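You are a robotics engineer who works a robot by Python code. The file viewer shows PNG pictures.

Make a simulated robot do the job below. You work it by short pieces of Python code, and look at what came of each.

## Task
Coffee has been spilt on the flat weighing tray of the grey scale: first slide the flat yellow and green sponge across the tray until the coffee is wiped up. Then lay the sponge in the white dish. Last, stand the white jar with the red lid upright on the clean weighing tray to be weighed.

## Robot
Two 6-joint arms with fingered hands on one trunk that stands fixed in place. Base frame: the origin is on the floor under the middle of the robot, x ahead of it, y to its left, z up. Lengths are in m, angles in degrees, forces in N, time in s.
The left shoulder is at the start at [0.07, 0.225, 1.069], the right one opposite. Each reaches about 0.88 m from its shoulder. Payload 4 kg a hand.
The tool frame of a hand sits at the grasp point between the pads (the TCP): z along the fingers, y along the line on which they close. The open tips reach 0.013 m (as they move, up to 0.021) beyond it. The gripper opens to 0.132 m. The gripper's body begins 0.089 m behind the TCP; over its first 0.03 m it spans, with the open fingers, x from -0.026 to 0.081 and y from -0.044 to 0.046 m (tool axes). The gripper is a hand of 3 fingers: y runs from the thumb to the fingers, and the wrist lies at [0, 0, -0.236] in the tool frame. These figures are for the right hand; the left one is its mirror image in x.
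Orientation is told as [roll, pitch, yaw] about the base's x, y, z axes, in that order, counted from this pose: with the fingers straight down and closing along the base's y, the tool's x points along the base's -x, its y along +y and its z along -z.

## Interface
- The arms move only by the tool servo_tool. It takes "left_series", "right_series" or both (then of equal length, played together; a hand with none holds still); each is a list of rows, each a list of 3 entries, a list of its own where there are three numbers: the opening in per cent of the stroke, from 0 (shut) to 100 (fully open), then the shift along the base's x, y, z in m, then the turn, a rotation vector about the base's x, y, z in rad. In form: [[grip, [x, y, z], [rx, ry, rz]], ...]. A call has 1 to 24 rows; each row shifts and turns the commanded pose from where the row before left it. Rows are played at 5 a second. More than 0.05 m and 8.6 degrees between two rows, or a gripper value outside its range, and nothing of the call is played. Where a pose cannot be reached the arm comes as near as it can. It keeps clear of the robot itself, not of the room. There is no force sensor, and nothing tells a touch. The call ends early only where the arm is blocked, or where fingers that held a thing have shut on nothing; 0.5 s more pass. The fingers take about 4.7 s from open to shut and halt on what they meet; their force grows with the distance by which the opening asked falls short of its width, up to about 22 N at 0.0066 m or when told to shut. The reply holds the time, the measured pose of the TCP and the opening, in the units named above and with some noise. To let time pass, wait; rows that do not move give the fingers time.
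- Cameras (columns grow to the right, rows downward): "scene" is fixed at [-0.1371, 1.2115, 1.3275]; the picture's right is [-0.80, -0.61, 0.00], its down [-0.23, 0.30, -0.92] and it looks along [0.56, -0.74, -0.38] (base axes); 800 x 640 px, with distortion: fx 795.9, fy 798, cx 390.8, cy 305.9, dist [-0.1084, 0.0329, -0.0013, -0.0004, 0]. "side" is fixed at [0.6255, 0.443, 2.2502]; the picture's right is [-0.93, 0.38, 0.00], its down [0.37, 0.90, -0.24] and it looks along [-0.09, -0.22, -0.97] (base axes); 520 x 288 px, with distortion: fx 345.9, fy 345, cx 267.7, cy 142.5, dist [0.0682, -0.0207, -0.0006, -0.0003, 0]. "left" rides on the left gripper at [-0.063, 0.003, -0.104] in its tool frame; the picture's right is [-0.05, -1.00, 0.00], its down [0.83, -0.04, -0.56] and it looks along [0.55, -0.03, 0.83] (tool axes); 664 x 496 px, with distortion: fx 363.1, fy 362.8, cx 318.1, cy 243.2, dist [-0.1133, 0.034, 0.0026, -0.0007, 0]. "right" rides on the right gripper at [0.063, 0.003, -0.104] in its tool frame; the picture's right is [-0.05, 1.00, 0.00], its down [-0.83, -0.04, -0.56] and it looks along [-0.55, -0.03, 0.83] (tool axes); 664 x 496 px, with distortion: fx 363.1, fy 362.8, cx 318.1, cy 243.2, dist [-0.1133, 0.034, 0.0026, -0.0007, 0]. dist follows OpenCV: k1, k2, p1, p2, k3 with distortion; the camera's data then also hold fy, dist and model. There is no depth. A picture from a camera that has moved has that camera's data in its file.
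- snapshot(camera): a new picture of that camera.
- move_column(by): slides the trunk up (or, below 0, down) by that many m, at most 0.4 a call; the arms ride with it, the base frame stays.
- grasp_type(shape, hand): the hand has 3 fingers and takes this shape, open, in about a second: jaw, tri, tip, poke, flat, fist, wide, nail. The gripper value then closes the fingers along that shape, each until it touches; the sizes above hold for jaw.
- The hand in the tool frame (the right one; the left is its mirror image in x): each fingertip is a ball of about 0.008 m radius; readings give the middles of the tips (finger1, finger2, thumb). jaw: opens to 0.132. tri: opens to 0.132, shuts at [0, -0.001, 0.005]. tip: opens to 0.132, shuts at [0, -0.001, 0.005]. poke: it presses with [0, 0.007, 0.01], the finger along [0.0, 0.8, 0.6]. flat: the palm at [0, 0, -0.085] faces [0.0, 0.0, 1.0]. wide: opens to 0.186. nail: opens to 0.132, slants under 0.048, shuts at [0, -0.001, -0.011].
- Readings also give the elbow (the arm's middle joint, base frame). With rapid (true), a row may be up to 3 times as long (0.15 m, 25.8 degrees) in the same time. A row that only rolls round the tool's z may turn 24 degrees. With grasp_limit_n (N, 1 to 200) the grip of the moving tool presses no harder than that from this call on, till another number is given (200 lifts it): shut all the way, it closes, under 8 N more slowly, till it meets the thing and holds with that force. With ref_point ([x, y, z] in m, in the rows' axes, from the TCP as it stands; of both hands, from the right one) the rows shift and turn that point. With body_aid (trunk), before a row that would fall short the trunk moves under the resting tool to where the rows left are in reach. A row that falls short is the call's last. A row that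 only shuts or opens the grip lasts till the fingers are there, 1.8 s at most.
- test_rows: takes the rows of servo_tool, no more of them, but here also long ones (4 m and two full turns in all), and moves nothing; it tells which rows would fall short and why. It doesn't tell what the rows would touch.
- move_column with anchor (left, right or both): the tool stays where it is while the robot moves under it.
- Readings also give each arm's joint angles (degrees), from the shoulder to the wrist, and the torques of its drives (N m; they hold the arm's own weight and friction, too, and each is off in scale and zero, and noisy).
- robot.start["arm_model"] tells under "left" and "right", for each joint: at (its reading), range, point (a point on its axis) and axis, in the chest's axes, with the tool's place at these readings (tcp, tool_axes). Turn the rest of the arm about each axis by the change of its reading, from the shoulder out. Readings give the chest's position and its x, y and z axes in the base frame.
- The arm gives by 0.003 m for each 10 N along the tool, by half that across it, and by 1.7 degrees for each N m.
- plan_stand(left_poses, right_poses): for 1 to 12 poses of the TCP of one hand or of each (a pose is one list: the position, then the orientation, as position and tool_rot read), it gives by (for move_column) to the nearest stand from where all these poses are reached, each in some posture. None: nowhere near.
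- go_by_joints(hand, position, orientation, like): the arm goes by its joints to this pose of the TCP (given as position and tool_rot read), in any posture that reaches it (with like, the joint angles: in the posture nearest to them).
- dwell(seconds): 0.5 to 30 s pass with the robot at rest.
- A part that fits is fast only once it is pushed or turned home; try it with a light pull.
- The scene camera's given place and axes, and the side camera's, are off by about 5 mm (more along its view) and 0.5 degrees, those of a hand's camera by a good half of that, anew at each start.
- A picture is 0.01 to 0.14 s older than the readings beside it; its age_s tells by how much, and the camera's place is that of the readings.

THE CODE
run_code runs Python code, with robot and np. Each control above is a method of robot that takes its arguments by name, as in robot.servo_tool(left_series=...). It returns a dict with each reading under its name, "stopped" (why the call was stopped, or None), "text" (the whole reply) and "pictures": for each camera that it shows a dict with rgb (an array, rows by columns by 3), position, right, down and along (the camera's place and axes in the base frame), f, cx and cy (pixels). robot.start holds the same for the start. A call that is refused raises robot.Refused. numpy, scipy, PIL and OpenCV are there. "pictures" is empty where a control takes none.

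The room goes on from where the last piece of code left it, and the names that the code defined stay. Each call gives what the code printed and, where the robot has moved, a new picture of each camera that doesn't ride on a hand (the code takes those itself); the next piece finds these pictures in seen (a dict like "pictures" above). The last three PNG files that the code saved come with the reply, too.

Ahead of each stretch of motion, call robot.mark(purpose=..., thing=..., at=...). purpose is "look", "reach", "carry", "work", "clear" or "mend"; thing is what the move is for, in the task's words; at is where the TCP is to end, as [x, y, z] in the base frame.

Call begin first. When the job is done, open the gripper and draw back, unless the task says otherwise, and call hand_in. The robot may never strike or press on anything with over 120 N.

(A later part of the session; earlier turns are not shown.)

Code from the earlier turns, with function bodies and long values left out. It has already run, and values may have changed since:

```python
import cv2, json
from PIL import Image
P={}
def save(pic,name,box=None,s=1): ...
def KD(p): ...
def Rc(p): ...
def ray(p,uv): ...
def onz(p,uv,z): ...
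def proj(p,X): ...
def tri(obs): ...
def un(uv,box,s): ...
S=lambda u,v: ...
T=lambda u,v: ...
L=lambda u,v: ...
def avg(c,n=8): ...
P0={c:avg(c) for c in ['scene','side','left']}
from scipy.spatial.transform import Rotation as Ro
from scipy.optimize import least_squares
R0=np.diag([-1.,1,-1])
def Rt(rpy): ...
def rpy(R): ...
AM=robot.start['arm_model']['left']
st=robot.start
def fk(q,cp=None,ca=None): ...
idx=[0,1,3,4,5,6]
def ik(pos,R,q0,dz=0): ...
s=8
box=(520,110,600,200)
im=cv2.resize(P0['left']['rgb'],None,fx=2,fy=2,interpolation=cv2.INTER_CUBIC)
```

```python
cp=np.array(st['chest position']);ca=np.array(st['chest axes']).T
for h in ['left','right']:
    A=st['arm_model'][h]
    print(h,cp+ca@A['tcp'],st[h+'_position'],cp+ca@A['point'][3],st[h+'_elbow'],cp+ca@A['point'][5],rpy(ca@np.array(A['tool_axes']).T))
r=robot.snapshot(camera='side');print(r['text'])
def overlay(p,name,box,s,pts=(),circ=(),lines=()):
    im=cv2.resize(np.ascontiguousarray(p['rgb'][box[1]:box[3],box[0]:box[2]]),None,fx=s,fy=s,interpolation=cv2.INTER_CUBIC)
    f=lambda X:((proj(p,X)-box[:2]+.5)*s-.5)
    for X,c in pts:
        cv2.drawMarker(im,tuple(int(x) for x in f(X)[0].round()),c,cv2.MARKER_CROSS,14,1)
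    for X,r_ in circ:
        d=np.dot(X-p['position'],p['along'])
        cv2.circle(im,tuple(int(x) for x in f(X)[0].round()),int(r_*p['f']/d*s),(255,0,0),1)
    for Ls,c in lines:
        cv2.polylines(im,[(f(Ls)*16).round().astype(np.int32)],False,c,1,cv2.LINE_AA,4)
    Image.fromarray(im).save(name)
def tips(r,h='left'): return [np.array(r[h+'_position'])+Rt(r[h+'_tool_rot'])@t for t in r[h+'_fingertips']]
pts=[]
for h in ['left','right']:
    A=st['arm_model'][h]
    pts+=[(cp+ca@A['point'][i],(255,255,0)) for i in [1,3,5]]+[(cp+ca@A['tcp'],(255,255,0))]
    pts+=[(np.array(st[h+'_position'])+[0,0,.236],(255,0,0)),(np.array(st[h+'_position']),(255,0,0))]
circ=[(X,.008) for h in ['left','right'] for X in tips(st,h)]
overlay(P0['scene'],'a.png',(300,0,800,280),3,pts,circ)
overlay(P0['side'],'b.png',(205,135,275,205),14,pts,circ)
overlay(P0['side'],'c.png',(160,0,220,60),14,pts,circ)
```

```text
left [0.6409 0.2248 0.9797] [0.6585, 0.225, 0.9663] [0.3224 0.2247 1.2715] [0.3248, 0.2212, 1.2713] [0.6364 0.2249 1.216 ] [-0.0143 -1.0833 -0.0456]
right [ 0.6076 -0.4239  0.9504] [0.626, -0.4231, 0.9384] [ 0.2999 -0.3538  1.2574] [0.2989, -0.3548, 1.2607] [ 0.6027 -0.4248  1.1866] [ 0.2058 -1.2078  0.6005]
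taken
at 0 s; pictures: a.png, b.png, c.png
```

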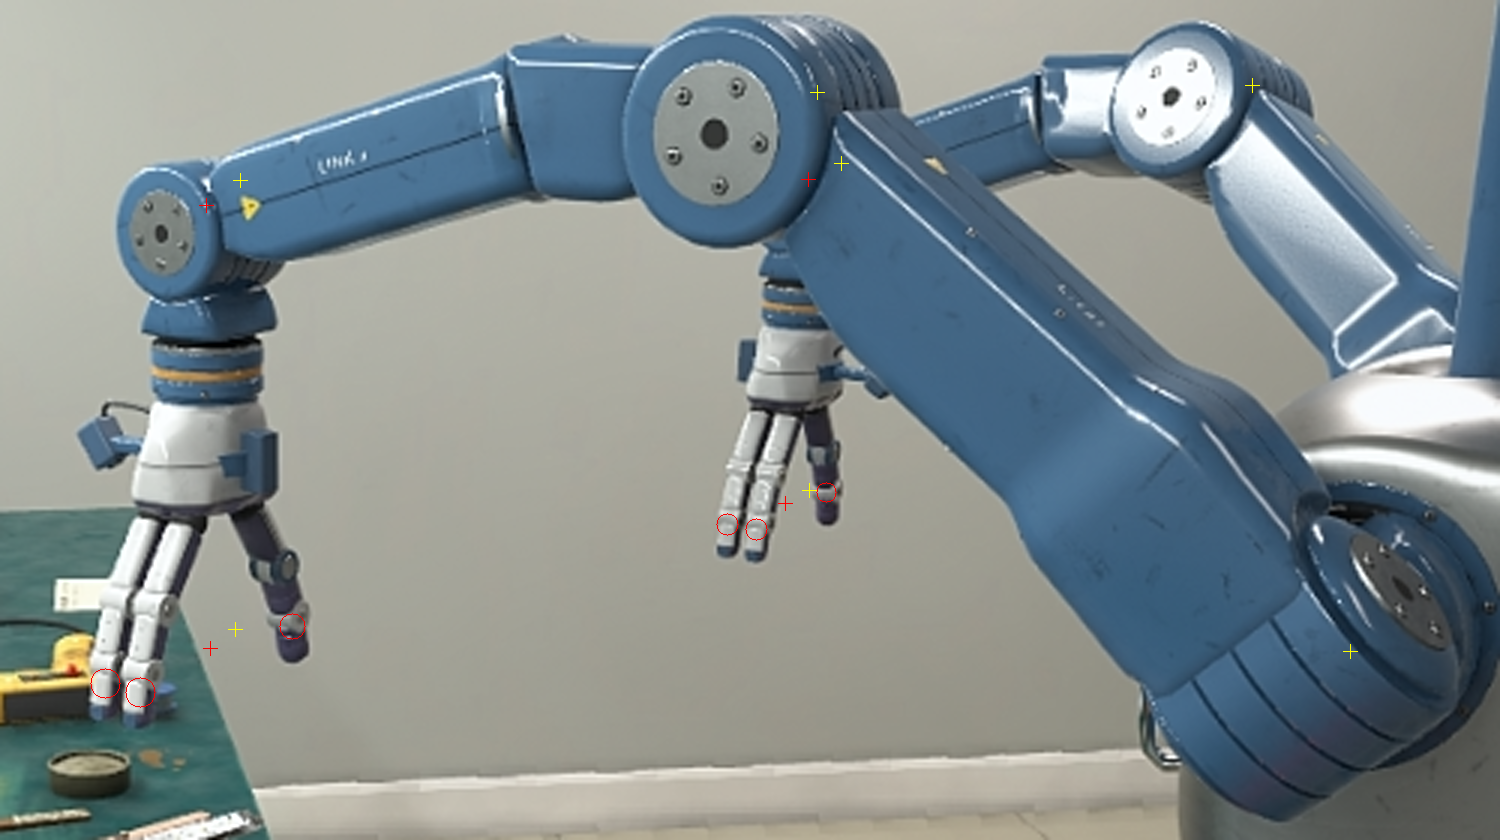

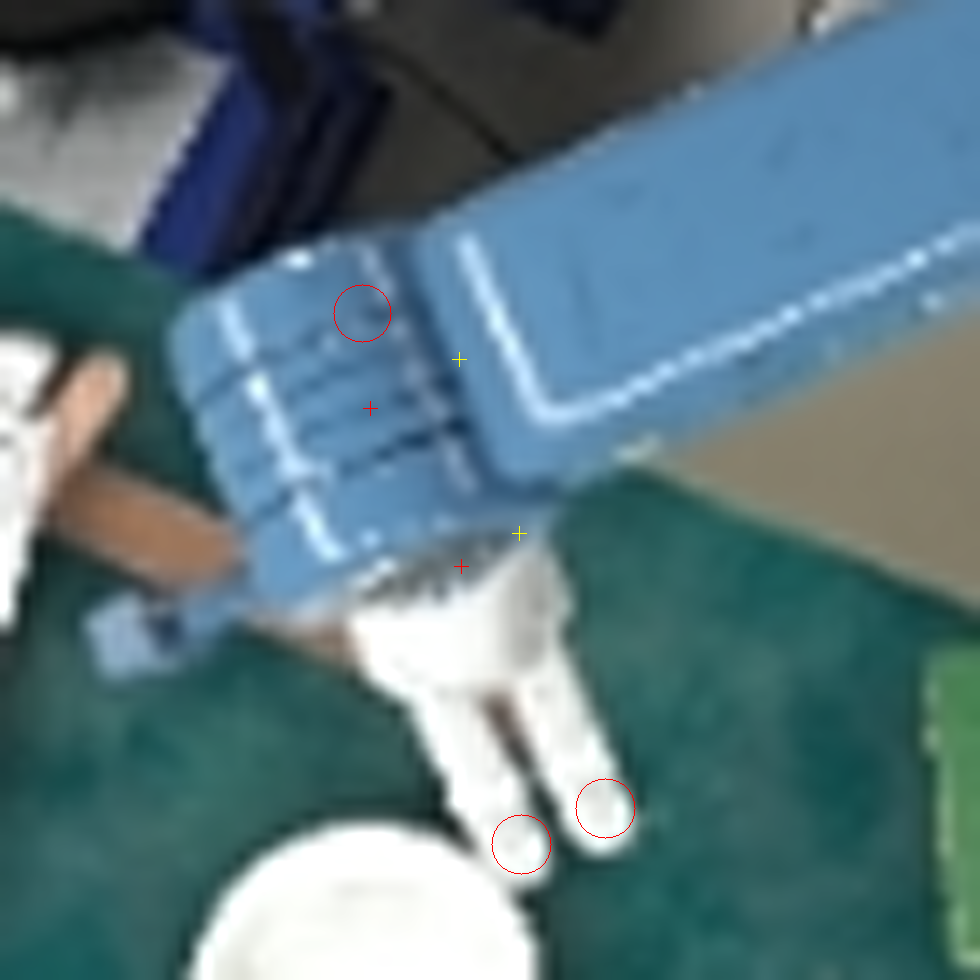

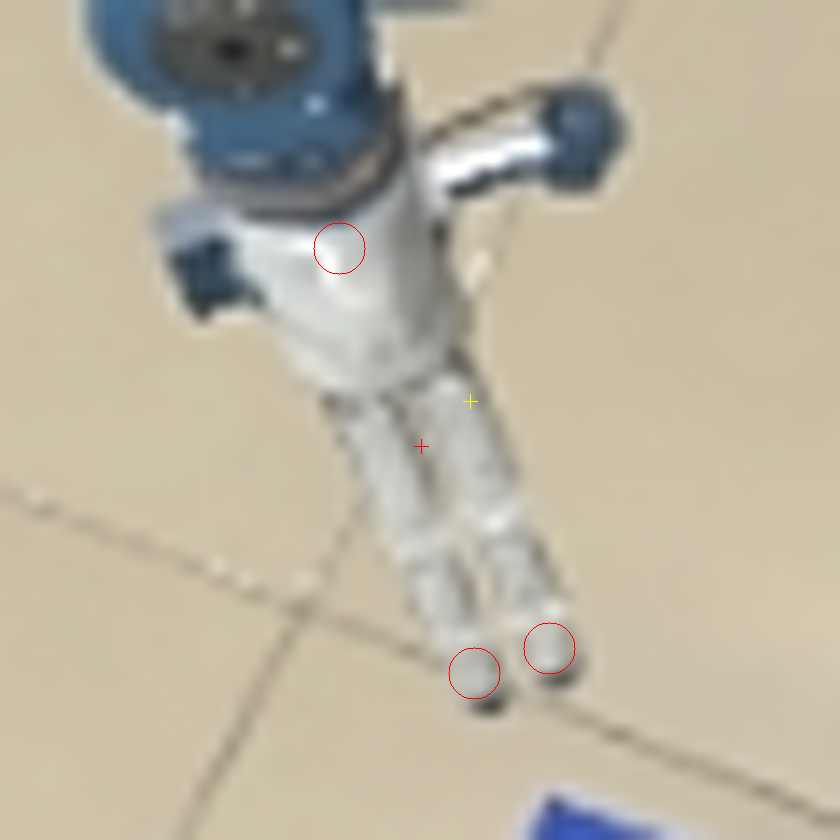

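```python
tl=tips(st,'left');tr=tips(st,'right')
for k in P0: P0[k]['name']=k
for k in P: P[k]['name']=k
sc,sd,lf=P0['scene'],P0['side'],P0['left']
known=[(sc,un((147,573),(310,140),6),tl[0]),(sc,un((215,588),(310,140),6),tl[1]),(sc,un((526,461),(310,140),6),tl[2]),
 (sc,un((179,580),(520,110),8),tr[1]),(sc,un((255,592),(520,110),8),tr[0]),(sc,un((446,497),(520,110),8),tr[2]),
 (sd,un((524,860),(205,135),14),tl[0]),(sd,un((605,828),(205,135),14),tl[1]),
 (sd,un((483,689),(160,0),14),tr[1]),(sd,un((555,664),(160,0),14),tr[0]),
 (lf,un((214,390),(0,0),2),tl[0]),(lf,un((250,503),(0,0),2),tl[1]),(lf,un((1058,484),(0,0),2),tl[2])]
L2=lambda u,v:(lf,un((u,v),(0,0),2))
L=lambda u,v:(lf,un((u,v),(0,0),1.6))
F=dict(screw1=[S(792,384),T(449,287),L(294,245)],screw2=[S(641,339),T(335,346),L(263,104)],
   button=[S(1030,513),T(722,268),L(247,466)],barA=[S(846,260),L(466,159)],barB=[S(906,259),L(498,196)],
   estop=[(sc,(642,562.5)),(sd,(296.5,116.5)),L2(863,475)],
   lid=[S(303,122),T(152,532)],stain=[S(745,622),T(750,476)],
   dispA=[S(1007,552),T(755,303),L2(272,597)][:2],dispB=[S(1074,548),T(768,266),L2(302,617)],dispC=[S(1105,639),T(862,305)],dispD=[S(1031,644),T(847,344)])
cams=['scene','side','left']
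def corr(p,x):
    i=cams.index(p['name']);e=x[6*i:6*i+6]
    R=Rc(p);q=dict(p)
    q['position']=np.array(p['position'])+R.T@e[:3]
    R2=Ro.from_rotvec(e[3:]).as_matrix()@R
    q['right'],q['down'],q['along']=R2
    return q
sig={'scene':.6,'side':.4,'left':.8}
pri=np.array(([.003,.003,.006]+[np.radians(.35)]*3)*2+[.002,.002,.003]+[np.radians(.2)]*3)
def BA(F,known,verbose=True):
    names=list(F);X0=np.array([tri(F[n])[0] for n in names])
    def res(x):
        r=[x[:18]/pri];X=x[18:].reshape(-1,3)
        for p,uv,Y in known: r.append((proj(corr(p,x),Y)[0]-uv)/(2.5 if p['name']=='left' else sig[p['name']]*1.2))
        for n,Y in zip(names,X):
            for p,uv in F[n]: r.append((proj(corr(p,x),Y)[0]-uv)/sig[p['name']])
        return np.concatenate(r)
    s=least_squares(res,np.r_[np.zeros(18),X0.ravel()],loss='soft_l1',x_scale=.001)
    C=np.linalg.inv(s.jac.T@s.jac);sd_=np.sqrt(np.diag(C))
    x=s.x
    if verbose:
        for i,c in enumerate(cams): print(c,x[6*i:6*i+3]*1000,np.degrees(x[6*i+3:6*i+6]))
        for j,n in enumerate(names):
            Y=x[18+3*j:21+3*j];print(n,Y,(sd_[18+3*j:21+3*j]*1000).round(1),[tuple((proj(corr(p,x),Y)[0]-uv).round(1).tolist()) for p,uv in F[n]])
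        print([tuple((proj(corr(p,x),Y)[0]-uv).round(1).tolist()) for p,uv,Y in known])
    return x[:18]
E=BA(F,known)
def ctri(o): return tri([(corr(p,E),uv) for p,uv in o])
for n,o in dict(spA=[S(858,355),T(510,268),L(281,322)],spB=[S(945,415),T(617,266),L(260,412)],spC=[S(1143,350),T(607,108),L(408,455)],spD=[S(1047,290),T(498,115),L(436,368)],dish=[S(635,198),T(217,291)]).items(): print(n,*ctri(o))
```

```text
scene [ 1.5361 -1.3615  0.1086] [-0.4793  0.0318  0.1269]
side [ 0.8683 -0.9255  2.312 ] [-0.1593  0.1023  0.0546]
left [-1.2458 -3.5535 -0.5007] [ 0.0551 -0.0125 -0.0192]
screw1 [0.6068 0.3479 0.7518] [1.  1.  1.3] [(-0.1, 0.0), (-0.0, -0.0), (0.0, 0.1)]
screw2 [0.683  0.3543 0.7514] [1.  0.9 1.4] [(-0.2, -0.0), (0.1, -0.1), (0.1, -0.0)]
button [0.4509 0.3998 0.7691] [1.3 1.1 1.3] [(-0.1, 0.1), (-0.1, -0.1), (0.0, 0.3)]
barA [0.6592 0.2494 0.7557] [0.9 0.9 1.5] [(0.1, -0.0), (-0.1, -0.1)]
barB [0.6403 0.2319 0.7551] [1.  0.9 1.5] [(0.0, -0.0), (-0.0, -0.0)]
estop [ 0.2233 -0.0972  0.2695] [2.1 3.  3.5] [(0.1, 0.0), (-0.2, 0.2), (0.1, 0.2)]
lid [0.8114 0.4153 0.8353] [1.7 1.6 1.7] [(-0.0, 0.0), (0.0, -0.0)]
stain [0.4837 0.5171 0.7682] [1.6 1.6 1.8] [(0.0, -0.0), (-0.0, 0.0)]
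dispA [0.4407 0.4268 0.7692] [1.6 1.7 1.7] [(0.1, -0.0), (-0.0, 0.1)]
dispB [0.4241 0.4097 0.7689] [1.3 1.2 1.3] [(0.0, -0.1), (0.1, 0.0), (-0.0, -0.1)]
dispC [0.3814 0.4516 0.7679] [1.6 1.7 1.8] [(0.0, -0.0), (-0.0, 0.0)]
dispD [0.3993 0.4691 0.7679] [1.6 1.7 1.8] [(0.0, -0.0), (-0.0, 0.0)]
[(0.3, -0.2), (0.7, 0.3), (-0.5, -0.6), (-0.0, 0.0), (0.0, 0.3), (-0.4, -0.1), (0.1, 0.1), (0.3, -0.2), (-0.1, -0.0), (0.0, -0.1), (-0.6, -0.8), (0.2, -0.6), (-0.5, -0.2)]
spA [0.5693 0.3526 0.7775] [array([-0.4,  0.2]), array([-0.1, -0.1]), array([0.2, 0.8])]
spB [0.5085 0.3755 0.7807] [array([-0.3, -0.1]), array([ 0.2, -0.2]), array([-0.3, -0.6])]
spC [0.4788 0.2854 0.781 ] [array([ 0.9, -0. ]), array([-0.2, -0.2]), array([-1.9, -0.6])]
spD [0.5424 0.2644 0.7794] [array([-0.3,  0.7]), array([-0.4, -0.1]), array([-0.4,  1.8])]
dish [0.7356 0.2997 0.7817] [array([-0.2,  0. ]), array([ 0. , -0.1])]
at 0 s; pictures: none, as the robot has not moved
```

```python
csc,csd,clf=[corr(p,E) for p in (sc,sd,lf)]
def rrect(c,yaw,a,b,r,z):
    pts=[]
    for k,(sx,sy) in enumerate([(1,1),(-1,1),(-1,-1),(1,-1)]):
        for t in np.linspace(0,np.pi/2,7)+k*np.pi/2:
            pts.append([sx*(a-r)+r*np.cos(t),sy*(b-r)+r*np.sin(t),0])
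    pts.append(pts[0])
    return np.array(pts)@Ro.from_euler('z',yaw,degrees=True).as_matrix().T+[c[0],c[1],z]
def circle(c,r,z):
    t=np.linspace(0,2*np.pi,73);return np.c_[c[0]+r*np.cos(t),c[1]+r*np.sin(t),0*t+z]
def sdf(X,c,yaw,a,b,r):
    q=np.abs((X[:,:2]-c)@Ro.from_euler('z',yaw,degrees=True).as_matrix()[:2,:2])-[a-r,b-r]
    return np.linalg.norm(np.maximum(q,0),axis=1)+np.minimum(q.max(1),0)-r
top=[(clf,un(u,(130,170),6)) for u in [(236,290),(222,380),(208,470),(208,520),(235,542),(350,574),(500,620),(650,662),(715,675),(748,662),(775,590),(805,500),(830,430)]]+[(csc,un(u,(350,340),10)) for u in [(220,247),(400,190),(560,138),(690,162),(760,208),(820,247)]]
bot=[(clf,un(u,(130,170),6)) for u in [(345,129),(400,142),(550,190),(700,238),(810,272),(850,295)]]+[(csc,un(u,(350,340),10)) for u in [(180,485),(260,540),(330,587),(450,583),(600,532),(780,470)]]
def f(x):
    X=np.array([onz(p,u,x[6]) for p,u in top]+[onz(p,u,x[7]) for p,u in bot]);return sdf(X,x[:2],*x[2:6])*1000
s=least_squares(f,[.525,.32,73,.047,.032,.008,.779,.75]);print(s.x,s.fun.round(1));SP=s.x
rim=[(clf,un(u,(0,0),2)) for u in [(288,5),(312,65),(365,118),(445,143),(520,120),(570,65),(585,5)]]+[(csc,un(u,(195,295),8)) for u in [(668,288),(720,230),(820,192),(940,180),(1060,195),(1130,232),(1155,270),(1100,335),(1000,368),(880,380),(760,364)]]
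s=least_squares(lambda x:[(np.linalg.norm(onz(p,u,x[3])[:2]-x[:2])-x[2])*1000 for p,u in rim],[.735,.3,.053,.78]);print(s.x,s.fun.round(1));DI=s.x
for u in [(335,10),(365,62),(445,102),(520,70),(548,10)]: print(np.linalg.norm(onz(clf,un(u,(0,0),2),.754)[:2]-DI[:2]))
for n,pts,z in [('scale',[T(695,212),T(957,321),T(822,684),T(553,560),S(478,513),S(1073,475),S(1172,735),S(480,783)],0.768)]:
    X=np.array([onz(corr(p,E),uv,z) for p,uv in pts]);print(X,X.mean(0))
SC=X.mean(0)
lines=[(rrect(SP[:2],*SP[2:6],SP[6]),(255,0,0)),(rrect(SP[:2],*SP[2:6],SP[7]),(255,0,0)),(circle(DI[:2],DI[2],DI[3]),(255,0,0)),(circle(DI[:2],.041,.75),(255,0,0)),
 (circle([.8114,.4153],.027,.835),(0,0,255)),(circle([.8114,.4153],.027,.816),(0,0,255)),(circle([.8114,.4153],.032,.802),(0,0,255)),(circle([.8114,.4153],.032,.75),(0,0,255)),(rrect(SC,44.4,.11,.084,.018,.768),(255,0,0))]
overlay(csc,'a.png',(190,290,450,490),6,lines=lines)
overlay(clf,'b.png',(0,0,330,330),3,lines=lines)
overlay(csd,'c.png',(200,165,350,288),7,lines=lines)
```

```text
[ 0.5245  0.3202 72.5547  0.0472  0.0325  0.0075  0.7817  0.7513] [-0.4 -0.4 -0.4 -0.1  0.  -0.2  0.6  0.6 -0.   0.1  0.1 -0.1 -0.1 -0.9 -0.2  0.8  1.  -0.1 -0.9 -0.1  0.4  0.1 -0.1 -0.1  0.1  0.6  0.5  0.2 -0.2
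 -0.3 -0.6]
[0.7352 0.2995 0.0524 0.7817] [-0.5  0.4 -0.1 -0.5 -0.9 -0.1 -0.8 -0.5 -1.5  0.4  1.4  1.3 -0.6  0.1  0.1  0.2  1.   0.6]
0.04587593243988197
0.04431466006340557
0.04064570316908656
0.037293779749103445
0.03647658388608806
[[0.4521 0.3634 0.768 ]
 [0.3328 0.4812 0.768 ]
 [0.4917 0.6377 0.768 ]
 [0.6091 0.5172 0.768 ]
 [0.6089 0.5194 0.768 ]
 [0.4565 0.3653 0.768 ]
 [0.331  0.4863 0.768 ]
 [0.4858 0.6402 0.768 ]] [0.471  0.5013 0.768 ]
at 0 s; pictures: a.png, b.png, c.png
```

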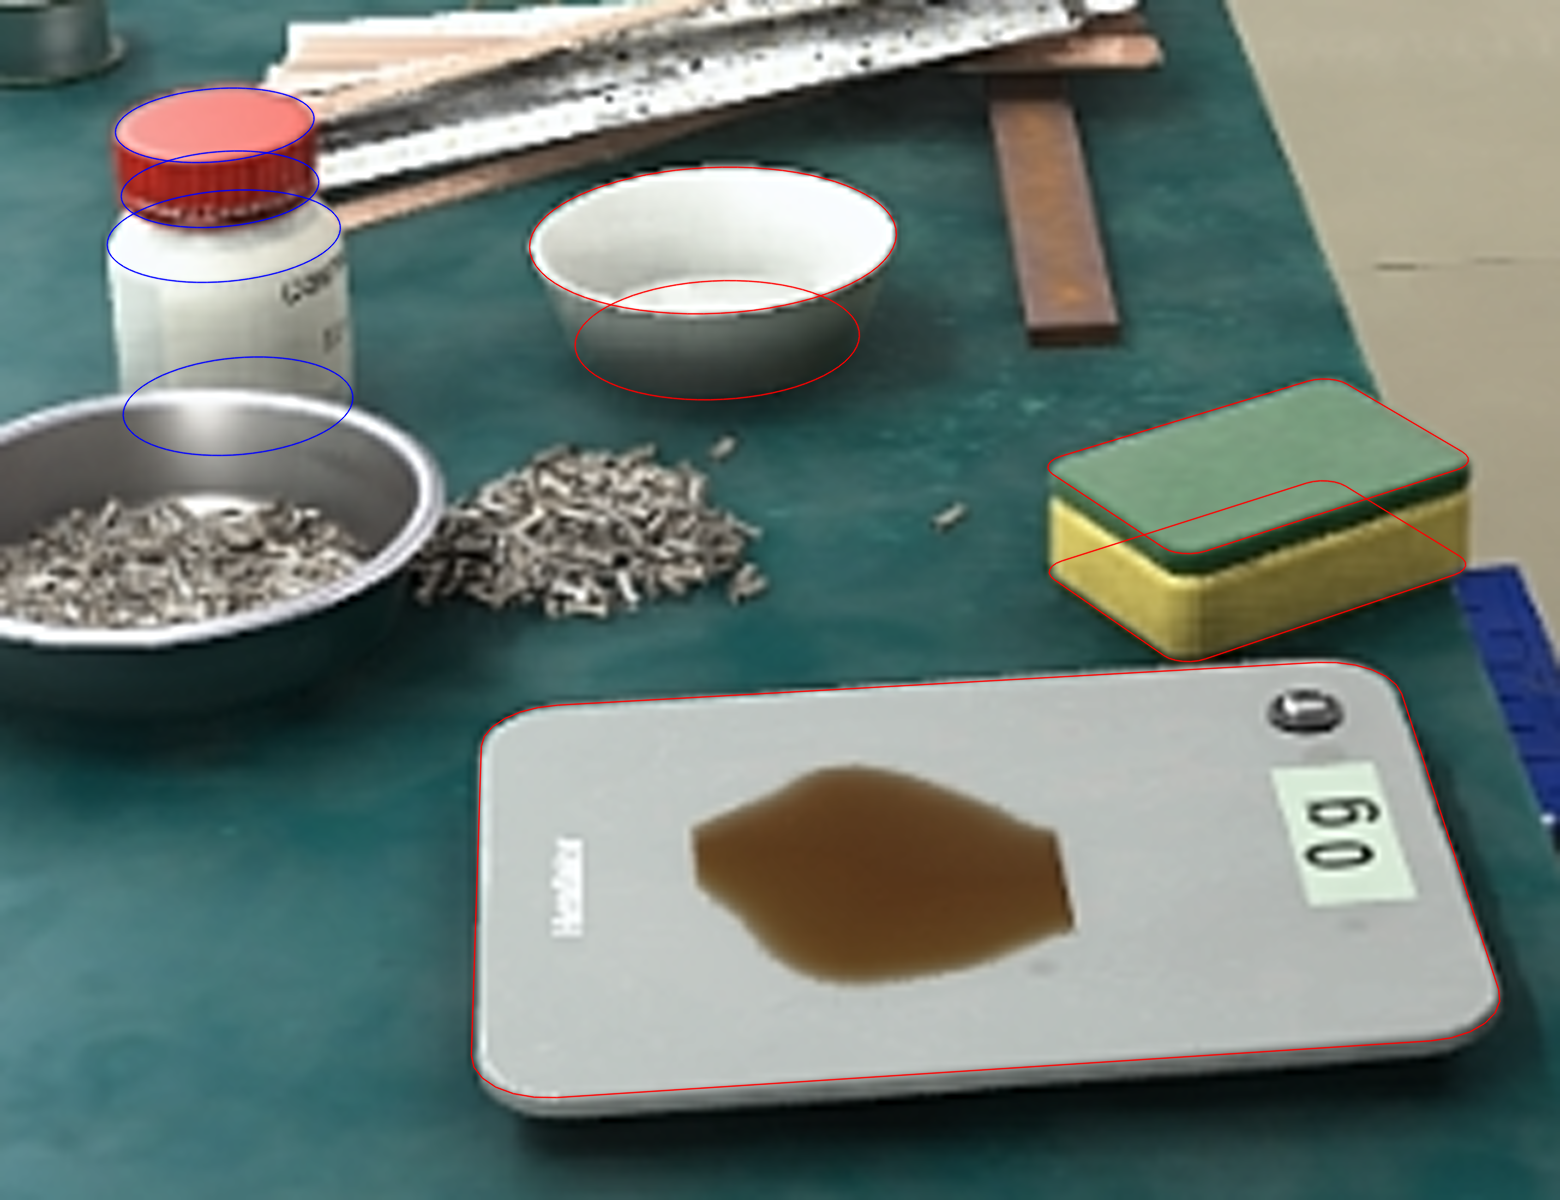

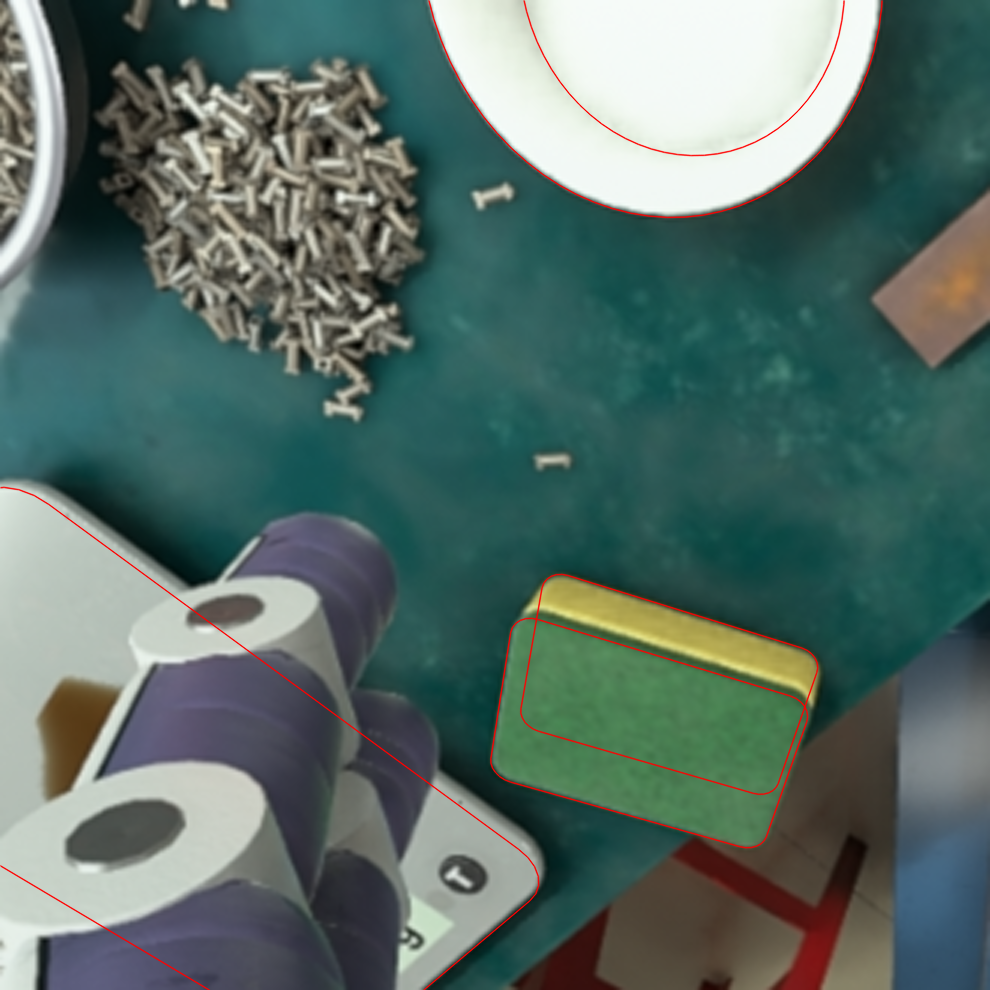

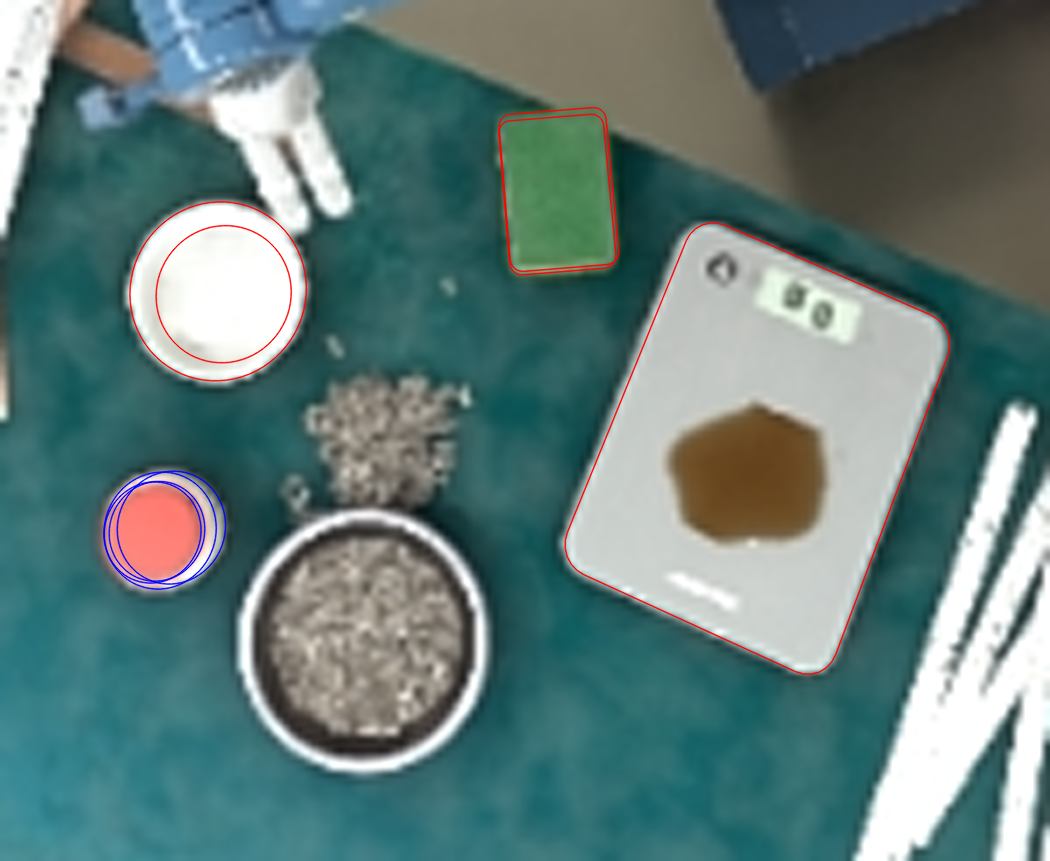

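```python
CA=np.array(st['chest axes']).T
cp2=CA@np.array(st['chest position']);ca2=(CA@CA).T
print(fk(st['left_joint angles'],cp2,ca2)[0])
def ik(pos,R,q0,dz=0):
    cp=cp2+[0.038*dz,0,dz]
    def full(x):
        q=np.zeros(7);q[idx]=x;return q
    def f(x):
        p,Q,_=fk(full(x),cp,ca2);return np.r_[(p-pos)*10,Ro.from_matrix(Q@R.T).as_rotvec()]
    rg=np.array(AM['range'])[idx];rg[5]=[-400,400]
    s=least_squares(f,np.clip(np.array(q0)[idx],rg[:,0]+.1,rg[:,1]-.1),bounds=(rg[:,0],rg[:,1]))
    return full(s.x),np.linalg.norm(s.fun)
q0=st['left_joint angles']
for n,p,o in [('spa',[.5245,.32,.84],[0,0,72.5]),('sp',[.5245,.32,.78],[0,0,72.5]),('w0',[.525,.475,.80],[0,0,45]),('w1',[.445,.555,.80],[0,0,45]),('dish',[.74,.30,.80],[0,-22,10])]:
    q,e=ik(np.array(p),Rt(o),q0);print(n,q.round(0),round(e,3))
for dz in [0,-.06]:
  for th in [30,35,40]:
    print('dz',dz,'tilt',th)
    for n,p,ys in [('jar',[.806,.414,.815],[0,15,30]),('put',[.478,.512,.833],[0,20,35,50,70,90])]:
        for y in ys:
            q,e=ik(np.array(p),Rt([0,-th,y]),q0,dz);print('  ',n,y,q.round(0),round(e,3))
```

```text
[0.6593 0.2245 0.9667]
spa [145.  20.   0. 103. -25. -42. 169.] 0.0
sp [137.  20.   0. 102. -25. -34. 170.] 0.0
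w0 [140.  43.   0.  88. -42. -50. 133.] 0.0
w1 [164.  77.   0.  93. -78. -73. 138.] 0.0
dish [119.   7.   0.  67.  -9. -30. 100.] 0.0
dz 0 tilt 30
   jar 0 [105.  18.   0.  35.   8. -40.  66.] 0.0
   jar 15 [106.  16.   0.  38.  -6. -36.  93.] 0.0
   jar 30 [104.  13.   0.  35. -17. -41. 118.] 0.0
   put 0 [170.  77.   0. 103. -87. -65. 106.] 0.344
   put 20 [ 170.   78.    0.  114. -107.  -69.  144.] 0.264
   put 35 [ 170.   80.    0.  118. -115.  -73.  164.] 0.162
   put 50 [ 170.   80.    0.  119. -118.  -75.  179.] 0.047
   put 70 [ 157.   57.    0.  116. -104.  -62.  205.] 0.0
   put 90 [148.  42.   0. 108. -87. -59. 219.] 0.0
dz 0 tilt 35
   jar 0 [109.  20.   0.  46.  12. -29.  61.] 0.0
   jar 15 [110.  16.   0.  49. -10. -25.  96.] 0.0
   jar 30 [109.  12.   0.  45. -27. -30. 127.] 0.0
   put 0 [170.  78.   0. 105. -90. -64. 110.] 0.421
   put 20 [ 170.   81.    0.  118. -117.  -72.  151.] 0.312
   put 35 [ 170.   83.    0.  121. -124.  -76.  168.] 0.188
   put 50 [ 170.   84.    0.  123. -126.  -78.  182.] 0.053
   put 70 [ 154.   54.    0.  118. -110.  -63.  213.] 0.0
   put 90 [146.  38.   0. 109. -90. -60. 225.] 0.0
dz 0 tilt 40
   jar 0 [112.  21.   0.  53.  20. -20.  51.] 0.0
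   jar 15 [113.  17.   0.  56. -17. -15. 102.] 0.0
   jar 30 [111.  12.   0.  53. -42. -23. 141.] 0.0
   put 0 [170.  78.   0. 108. -97. -64. 116.] 0.497
   put 20 [ 170.   84.    0.  122. -127.  -76.  157.] 0.353
   put 35 [ 170.   87.    0.  125. -134.  -80.  171.] 0.208
   put 50 [ 170.   88.    0.  125. -136.  -83.  184.] 0.054
   put 70 [ 152.   51.    0.  121. -115.  -64.  220.] 0.0
   put 90 [143.  34.   0. 110. -93. -61. 230.] 0.0
dz -0.06 tilt 30
   jar 0 [110.  18.   0.  34.   5. -45.  69.] 0.0
   jar 15 [112.  16.   0.  38.  -7. -42.  93.] 0.0
   jar 30 [110.  13.   0.  34. -17. -46. 116.] 0.0
   put 0 [170.  66.   0.  98. -70. -66.  99.] 0.39
   put 20 [170.  63.   0. 110. -91. -66. 141.] 0.326
   put 35 [170.  63.   0. 115. -99. -68. 163.] 0.227
   put 50 [ 170.   63.    0.  117. -102.  -70.  179.] 0.112
   put 70 [166.  56.   0. 115. -97. -68. 198.] 0.0
   put 90 [156.  42.   0. 108. -81. -65. 212.] 0.0
dz -0.06 tilt 35
   jar 0 [115.  20.   0.  46.   6. -34.  65.] 0.0
   jar 15 [116.  16.   0.  49. -11. -31.  96.] 0.0
   jar 30 [114.  12.   0.  46. -26. -36. 124.] 0.0
   put 0 [170.  66.   0.  99. -72. -65. 100.] 0.469
   put 20 [ 170.   64.    0.  116. -101.  -67.  151.] 0.376
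   put 35 [ 170.   65.    0.  120. -110.  -70.  172.] 0.252
   put 50 [ 170.   65.    0.  121. -111.  -72.  186.] 0.116
   put 70 [ 164.   54.    0.  118. -103.  -68.  204.] 0.0
   put 90 [154.  38.   0. 109. -85. -65. 217.] 0.0
dz -0.06 tilt 40
   jar 0 [118.  21.   0.  54.  11. -24.  60.] 0.0
   jar 15 [119.  17.   0.  57. -17. -21. 101.] 0.0
   jar 30 [117.  12.   0.  54. -37. -27. 135.] 0.0
   put 0 [170.  66.   0. 100. -74. -64. 102.] 0.548
   put 20 [ 170.   67.    0.  122. -115.  -71.  163.] 0.414
   put 35 [ 170.   68.    0.  125. -120.  -75.  179.] 0.265
   put 50 [ 170.   68.    0.  125. -120.  -76.  191.] 0.112
   put 70 [ 162.   51.    0.  121. -108.  -69.  211.] 0.0
   put 90 [152.  35.   0. 111. -87. -66. 222.] 0.0
at 0 s; pictures: none, as the robot has not moved
```

```python
U=np.array([np.cos(np.radians(44.4)),np.sin(np.radians(44.4)),0]);V=np.array([-U[1],U[0],0])
def uv(u,v,z): return np.array([SC[0],SC[1],z])+u*U+v*V
for dz in [0,.08]:
    print('dz',dz)
    for u in [-.04,-.02,0,.02,.04,.06]:
        row=[];q=np.array([140,43,0,88,-42,-50,-47.])
        for v in [-.04,-.02,0,.02,.035,.05,.06]:
            q,e=ik(uv(u,v,.80),Rt([0,0,-135]),q,dz);row.append('%3d/%3d%s'%(q[0],q[1],'*' if e>.003 else ' '))
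        print(u,row)
# stain outline
im=csc['rgb'].astype(int);m=((im[...,0]-im[...,2])>25);m[:410]=0;m[462:]=0;m[:,:295]=0;m[:,380:]=0
ys,xs=np.nonzero(m);X=np.array([onz(csc,(x,y),.768) for x,y in zip(xs,ys)])-SC
print('stain u',(X@U).min(),(X@U).max(),'v',(X@V).min(),(X@V).max())
from scipy.interpolate import CubicSpline, PchipInterpolator
from scipy.spatial.transform import Slerp
cur={'p':np.array([.6585,.225,.9663]),'R':Rt([0.05,0,0]),'g':100.}
def mkrows(poses):
    p,R=cur['p'],cur['R'];rows=[]
    for q,Q,g in poses:
        d=np.array(q)-p;w=Ro.from_matrix(Q@R.T).as_rotvec()
        assert np.linalg.norm(d)<=.05 and np.degrees(np.linalg.norm(w))<=8.6,(d,np.degrees(w))
        rows.append([float(g),d.tolist(),w.tolist()]);p,R=np.array(q),Q
    return rows
def test(poses):
    print(robot.test_rows(left_series=mkrows(poses))['text'])
def play(poses,**k):
    global last
    last=robot.servo_tool(left_series=mkrows(poses),**k)
    cur['p'],cur['R'],cur['g']=np.array(poses[-1][0]),poses[-1][1],poses[-1][2]
    print('stopped',last['stopped'],'| cmd',cur['p'],rpy(cur['R']))
    print('\n'.join(l for l in last['text'].split('\n') if not l.startswith('right')))
    return last
def ease(n,a=.25):
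    t=np.linspace(0,1,1001);v=np.minimum(1,np.minimum(t,1-t)/a);s=np.cumsum(v);s/=s[-1]
    return np.interp(np.arange(1,n+1)/n,t,s)
def bez(pts,s):
    pts=[np.array(p,float) for p in pts]
    while len(pts)>1: pts=[a*(1-s)+b*s for a,b in zip(pts,pts[1:])]
    return pts[0]
def path(ctrl,R1,g1,n,a=.25,rs=(0,1),gs=(0,1),start=None):
    p0,R0_,g0=start or (cur['p'],cur['R'],cur['g'])
    tt=np.linspace(0,1,200);C=np.array([bez([p0]+list(ctrl),t) for t in tt]);l=np.r_[0,np.cumsum(np.linalg.norm(np.diff(C,axis=0),axis=1))]+tt*1e-9
    sl=Slerp([0,1],Ro.from_matrix([R0_,R1]));out=[]
    for s in ease(n,a):
        cl=lambda r:float(np.clip((s-r[0])/(r[1]-r[0]),0,1))
        out.append((bez([p0]+list(ctrl),np.interp(s*l[-1],l,tt)),sl(cl(rs)).as_matrix(),g0+(g1-g0)*cl(gs)))
    return out
YS=SP[2]-180
A1=path([[.54,.31,.93],[SP[0],SP[1],.835]],Rt([0,0,YS]),68,16,a=.18)
test(A1)
```

```text
dz 0
-0.04 ['151/ 53 ', '155/ 61 ', '162/ 71 ', '169/ 82*', '169/ 82*', '169/ 83*', '169/ 83*']
-0.02 ['148/ 51 ', '152/ 57 ', '157/ 65 ', '164/ 75 ', '169/ 82*', '169/ 83*', '169/ 83*']
0 ['145/ 49 ', '148/ 54 ', '152/ 60 ', '157/ 68 ', '163/ 75 ', '169/ 83*', '169/ 83*']
0.02 ['141/ 47 ', '144/ 51 ', '148/ 56 ', '152/ 62 ', '155/ 67 ', '160/ 73 ', '165/ 79 ']
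0.04 ['138/ 45 ', '140/ 49 ', '143/ 53 ', '146/ 58 ', '149/ 62 ', '153/ 66 ', '155/ 69 ']
0.06 ['134/ 43 ', '136/ 47 ', '139/ 50 ', '142/ 54 ', '144/ 58 ', '146/ 61 ', '148/ 63 ']
dz 0.08
-0.04 ['136/ 50 ', '139/ 56 ', '144/ 64 ', '150/ 74 ', '162/ 90*', '162/ 90*', '162/ 90*']
-0.02 ['134/ 48 ', '137/ 53 ', '140/ 60 ', '145/ 67 ', '150/ 74 ', '162/ 90*', '162/ 90*']
0 ['131/ 46 ', '134/ 51 ', '137/ 56 ', '140/ 62 ', '144/ 67 ', '148/ 74 ', '153/ 79 ']
0.02 ['128/ 44 ', '131/ 49 ', '133/ 53 ', '136/ 58 ', '139/ 62 ', '142/ 67 ', '144/ 70 ']
0.04 ['125/ 43 ', '127/ 47 ', '129/ 51 ', '132/ 55 ', '134/ 58 ', '136/ 62 ', '138/ 64 ']
0.06 ['122/ 41 ', '124/ 45 ', '126/ 48 ', '128/ 52 ', '129/ 55 ', '131/ 57 ', '132/ 59 ']
stain u -0.02173078313165891 0.06133823654296789 v -0.04532350717771878 0.04682034382032218
every row is in reach
left fingertips at the last pose, as now bent (base frame): [[0.591, 0.287, 0.832], [0.599, 0.31, 0.832], [0.453, 0.343, 0.833]]
at 0 s; pictures: scene, side
```

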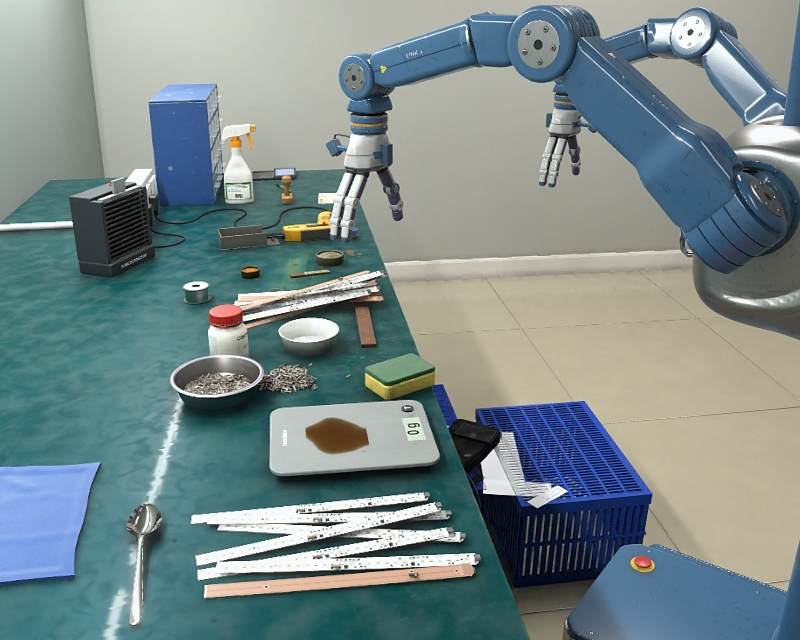

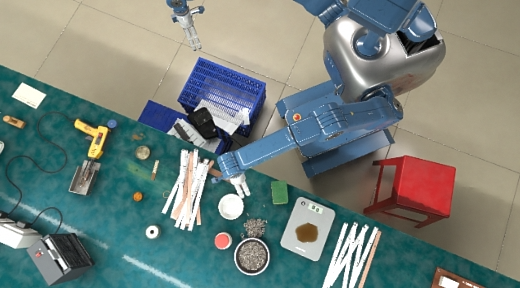

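```python
robot.mark(purpose='reach',thing='yellow and green sponge',at=[float(SP[0]),float(SP[1]),.78])
play(A1)
p1=avg('left',4);p1['name']='left';s1=avg('scene',4);s1['name']='scene';r1=last
circ=[(X,.008) for X in tips(last)]
overlay(corr(p1,E),'a.png',(0,0,664,496),2,lines=lines,circ=circ)
overlay(corr(s1,E),'b.png',(320,280,470,420),7,lines=lines,circ=circ)
```

```text
stopped None | cmd [0.5245 0.3202 0.835 ] [   0.        0.     -107.4453]
t: 4.3
left_position: [0.524, 0.3192, 0.8362]
left_tool_rot: [0.0, -0.6, -107.7]
left_opening: 0.0881
left_shape: jaw
left_fingertips: [[-0.0123, 0.0527, 0.0054], [0.0121, 0.0532, 0.0048], [-0.0001, -0.0535, 0.0038]]
left_joint angles: [144.5, 20.2, 0.0, 102.8, -23.8, -41.7, -11.8]
left_joint torques: [14.04, -3.34, 0.23, -3.84, 0.01, -0.03, -0.07]
left_elbow: [0.27, 0.3384, 1.3001]
left joints allow a turn about the tool's z of: [150.0, -180.0]
trunk travel left (down, up): [-0.602, 0.238]
chest position: [0.0201, -0.0005, 1.0685]
chest axes: [[0.9998, 0.0, -0.0191], [0.0, 1.0, 0.0], [0.0191, 0.0, 0.9998]]
at 4 s; pictures: scene, side, a.png, b.png
```

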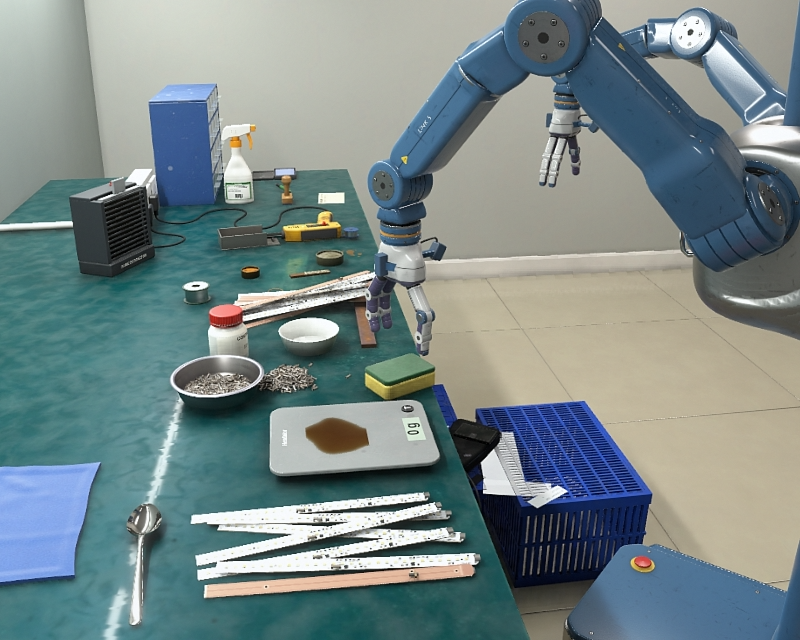

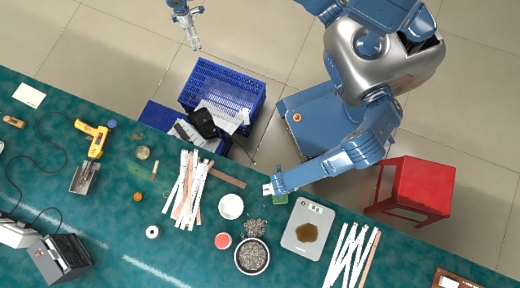

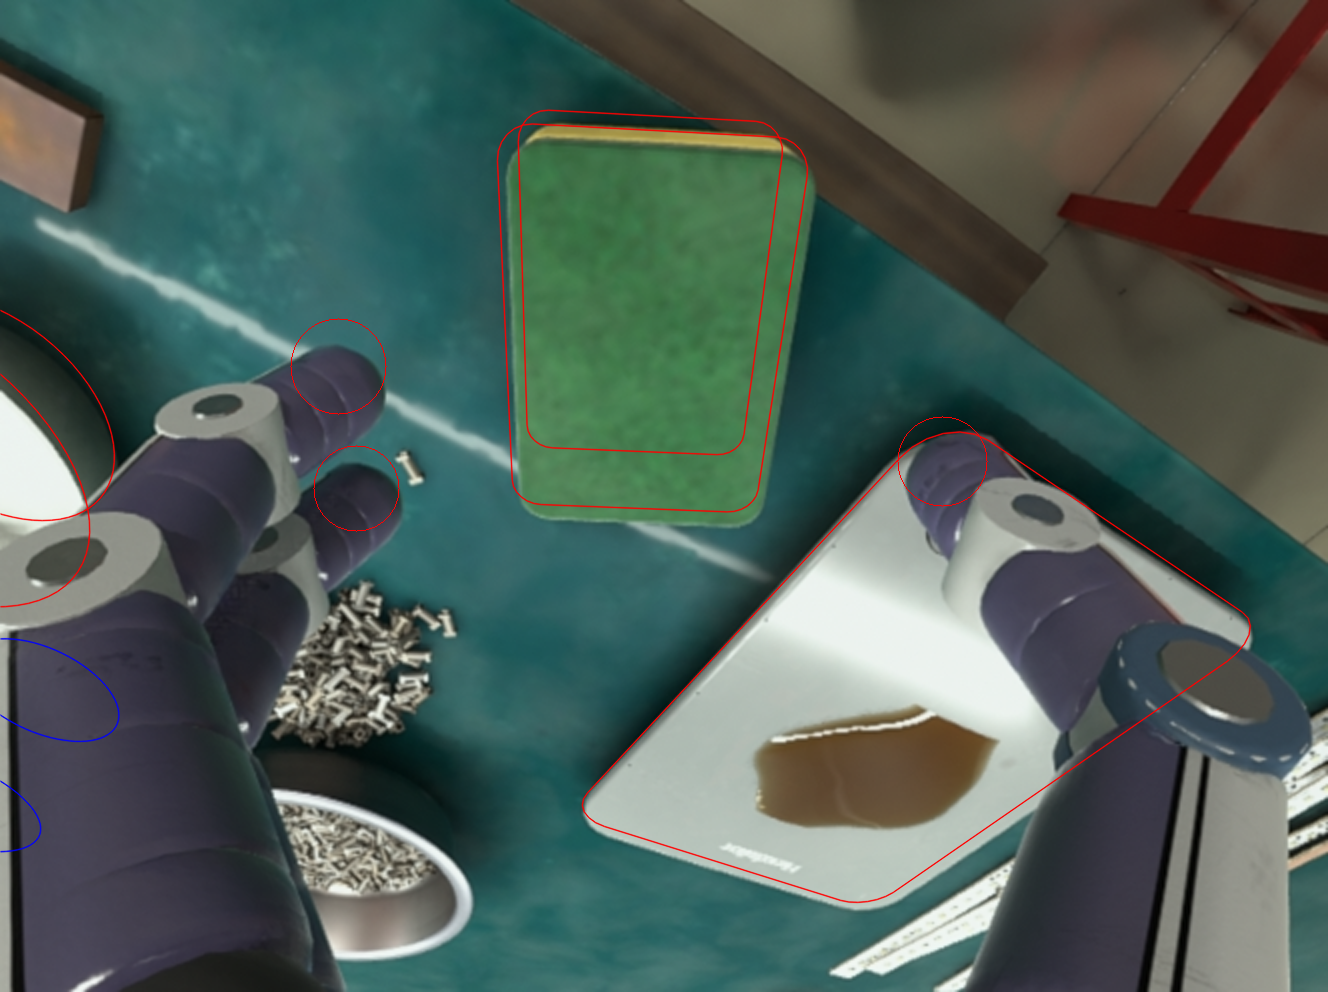

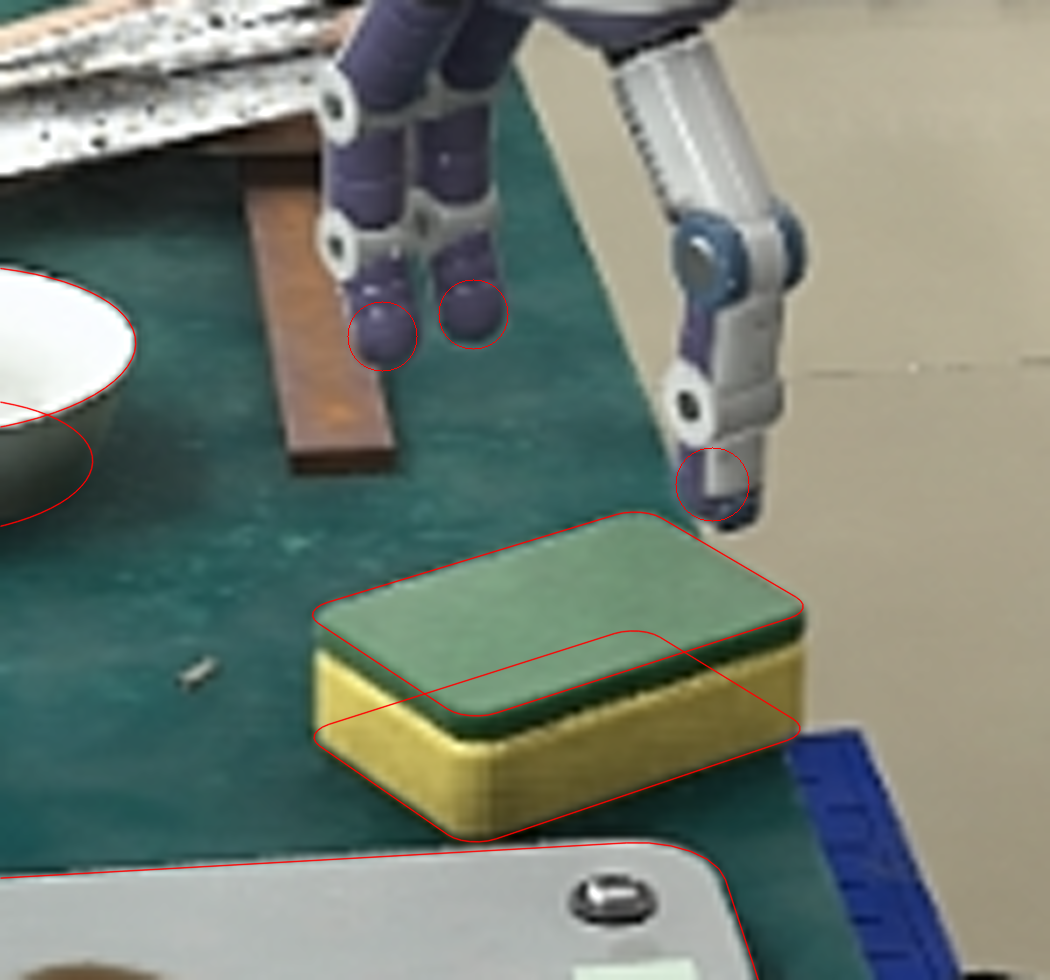

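```python
for p,r in [(lf,st),(p1,r1)]:
    R=Rt(r['left_tool_rot']);print(R.T@(p['position']-r['left_position']),(Rc(p)@R).ravel())
    q=corr(p,E);print(R.T@(q['position']-r['left_position']))
    print(proj(p,tips(r))*2+.5,proj(q,tips(r))*2+.5)
for i in range(3):
    r=robot.snapshot(camera='left');print(r.keys(),r['pictures']['left']['position'],r['pictures']['left']['along'])
print(E)
```

```text
[-0.0639  0.0044 -0.1043] [-0.0508 -0.9987 -0.0028  0.8298 -0.0407 -0.5566  0.5557 -0.0306  0.8308]
[-0.0671  0.0058 -0.1027]
[[ 204.9691  367.7515]
 [ 242.9324  483.4582]
 [1052.3675  465.0315]] [[ 212.8688  388.4141]
 [ 250.409   501.8927]
 [1057.094   483.6908]]
[-0.0613  0.0035 -0.1069] [-0.0521 -0.9986  0.0015  0.8302 -0.0441 -0.5558  0.5551 -0.0277  0.8313]
[-0.0645  0.0049 -0.1053]
[[330.0936 345.5368]
 [348.7183 469.3871]
 [936.9726 441.7224]] [[337.8133 366.2235]
 [356.0302 487.9429]
 [942.451  460.8536]]
dict_keys(['stopped', 'text', 'taken', 'pictures']) [0.509  0.2608 0.9437] [ 0.1397  0.5289 -0.8371]
dict_keys(['stopped', 'text', 'taken', 'pictures']) [0.509  0.2608 0.9437] [ 0.1397  0.5289 -0.8371]
dict_keys(['stopped', 'text', 'taken', 'pictures']) [0.509  0.2608 0.9437] [ 0.1397  0.5289 -0.8371]
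[ 0.0015 -0.0014  0.0001 -0.0084  0.0006  0.0022  0.0009 -0.0009  0.0023 -0.0028  0.0018  0.001  -0.0012 -0.0036 -0.0005  0.001  -0.0002 -0.0003]
at 4 s; pictures: none, as the robot has not moved
```

```python
R=Rt(st['left_tool_rot']);HCp=R.T@(clf['position']-st['left_position']);HCR=Rc(clf)@R
def hand(p,pos,R):
    q=dict(p);q['position']=np.array(pos)+R@HCp;q['right'],q['down'],q['along']=HCR@R.T;return q
h1=hand(p1,r1['left_position'],Rt(r1['left_tool_rot']))
overlay(h1,'a.png',(0,0,664,496),2,lines=lines,circ=circ)
h1=hand(p1,cur['p'],cur['R'])
overlay(h1,'b.png',(0,0,664,496),2,lines=lines,circ=circ)
```

```text
at 4 s; pictures: a.png, b.png
```

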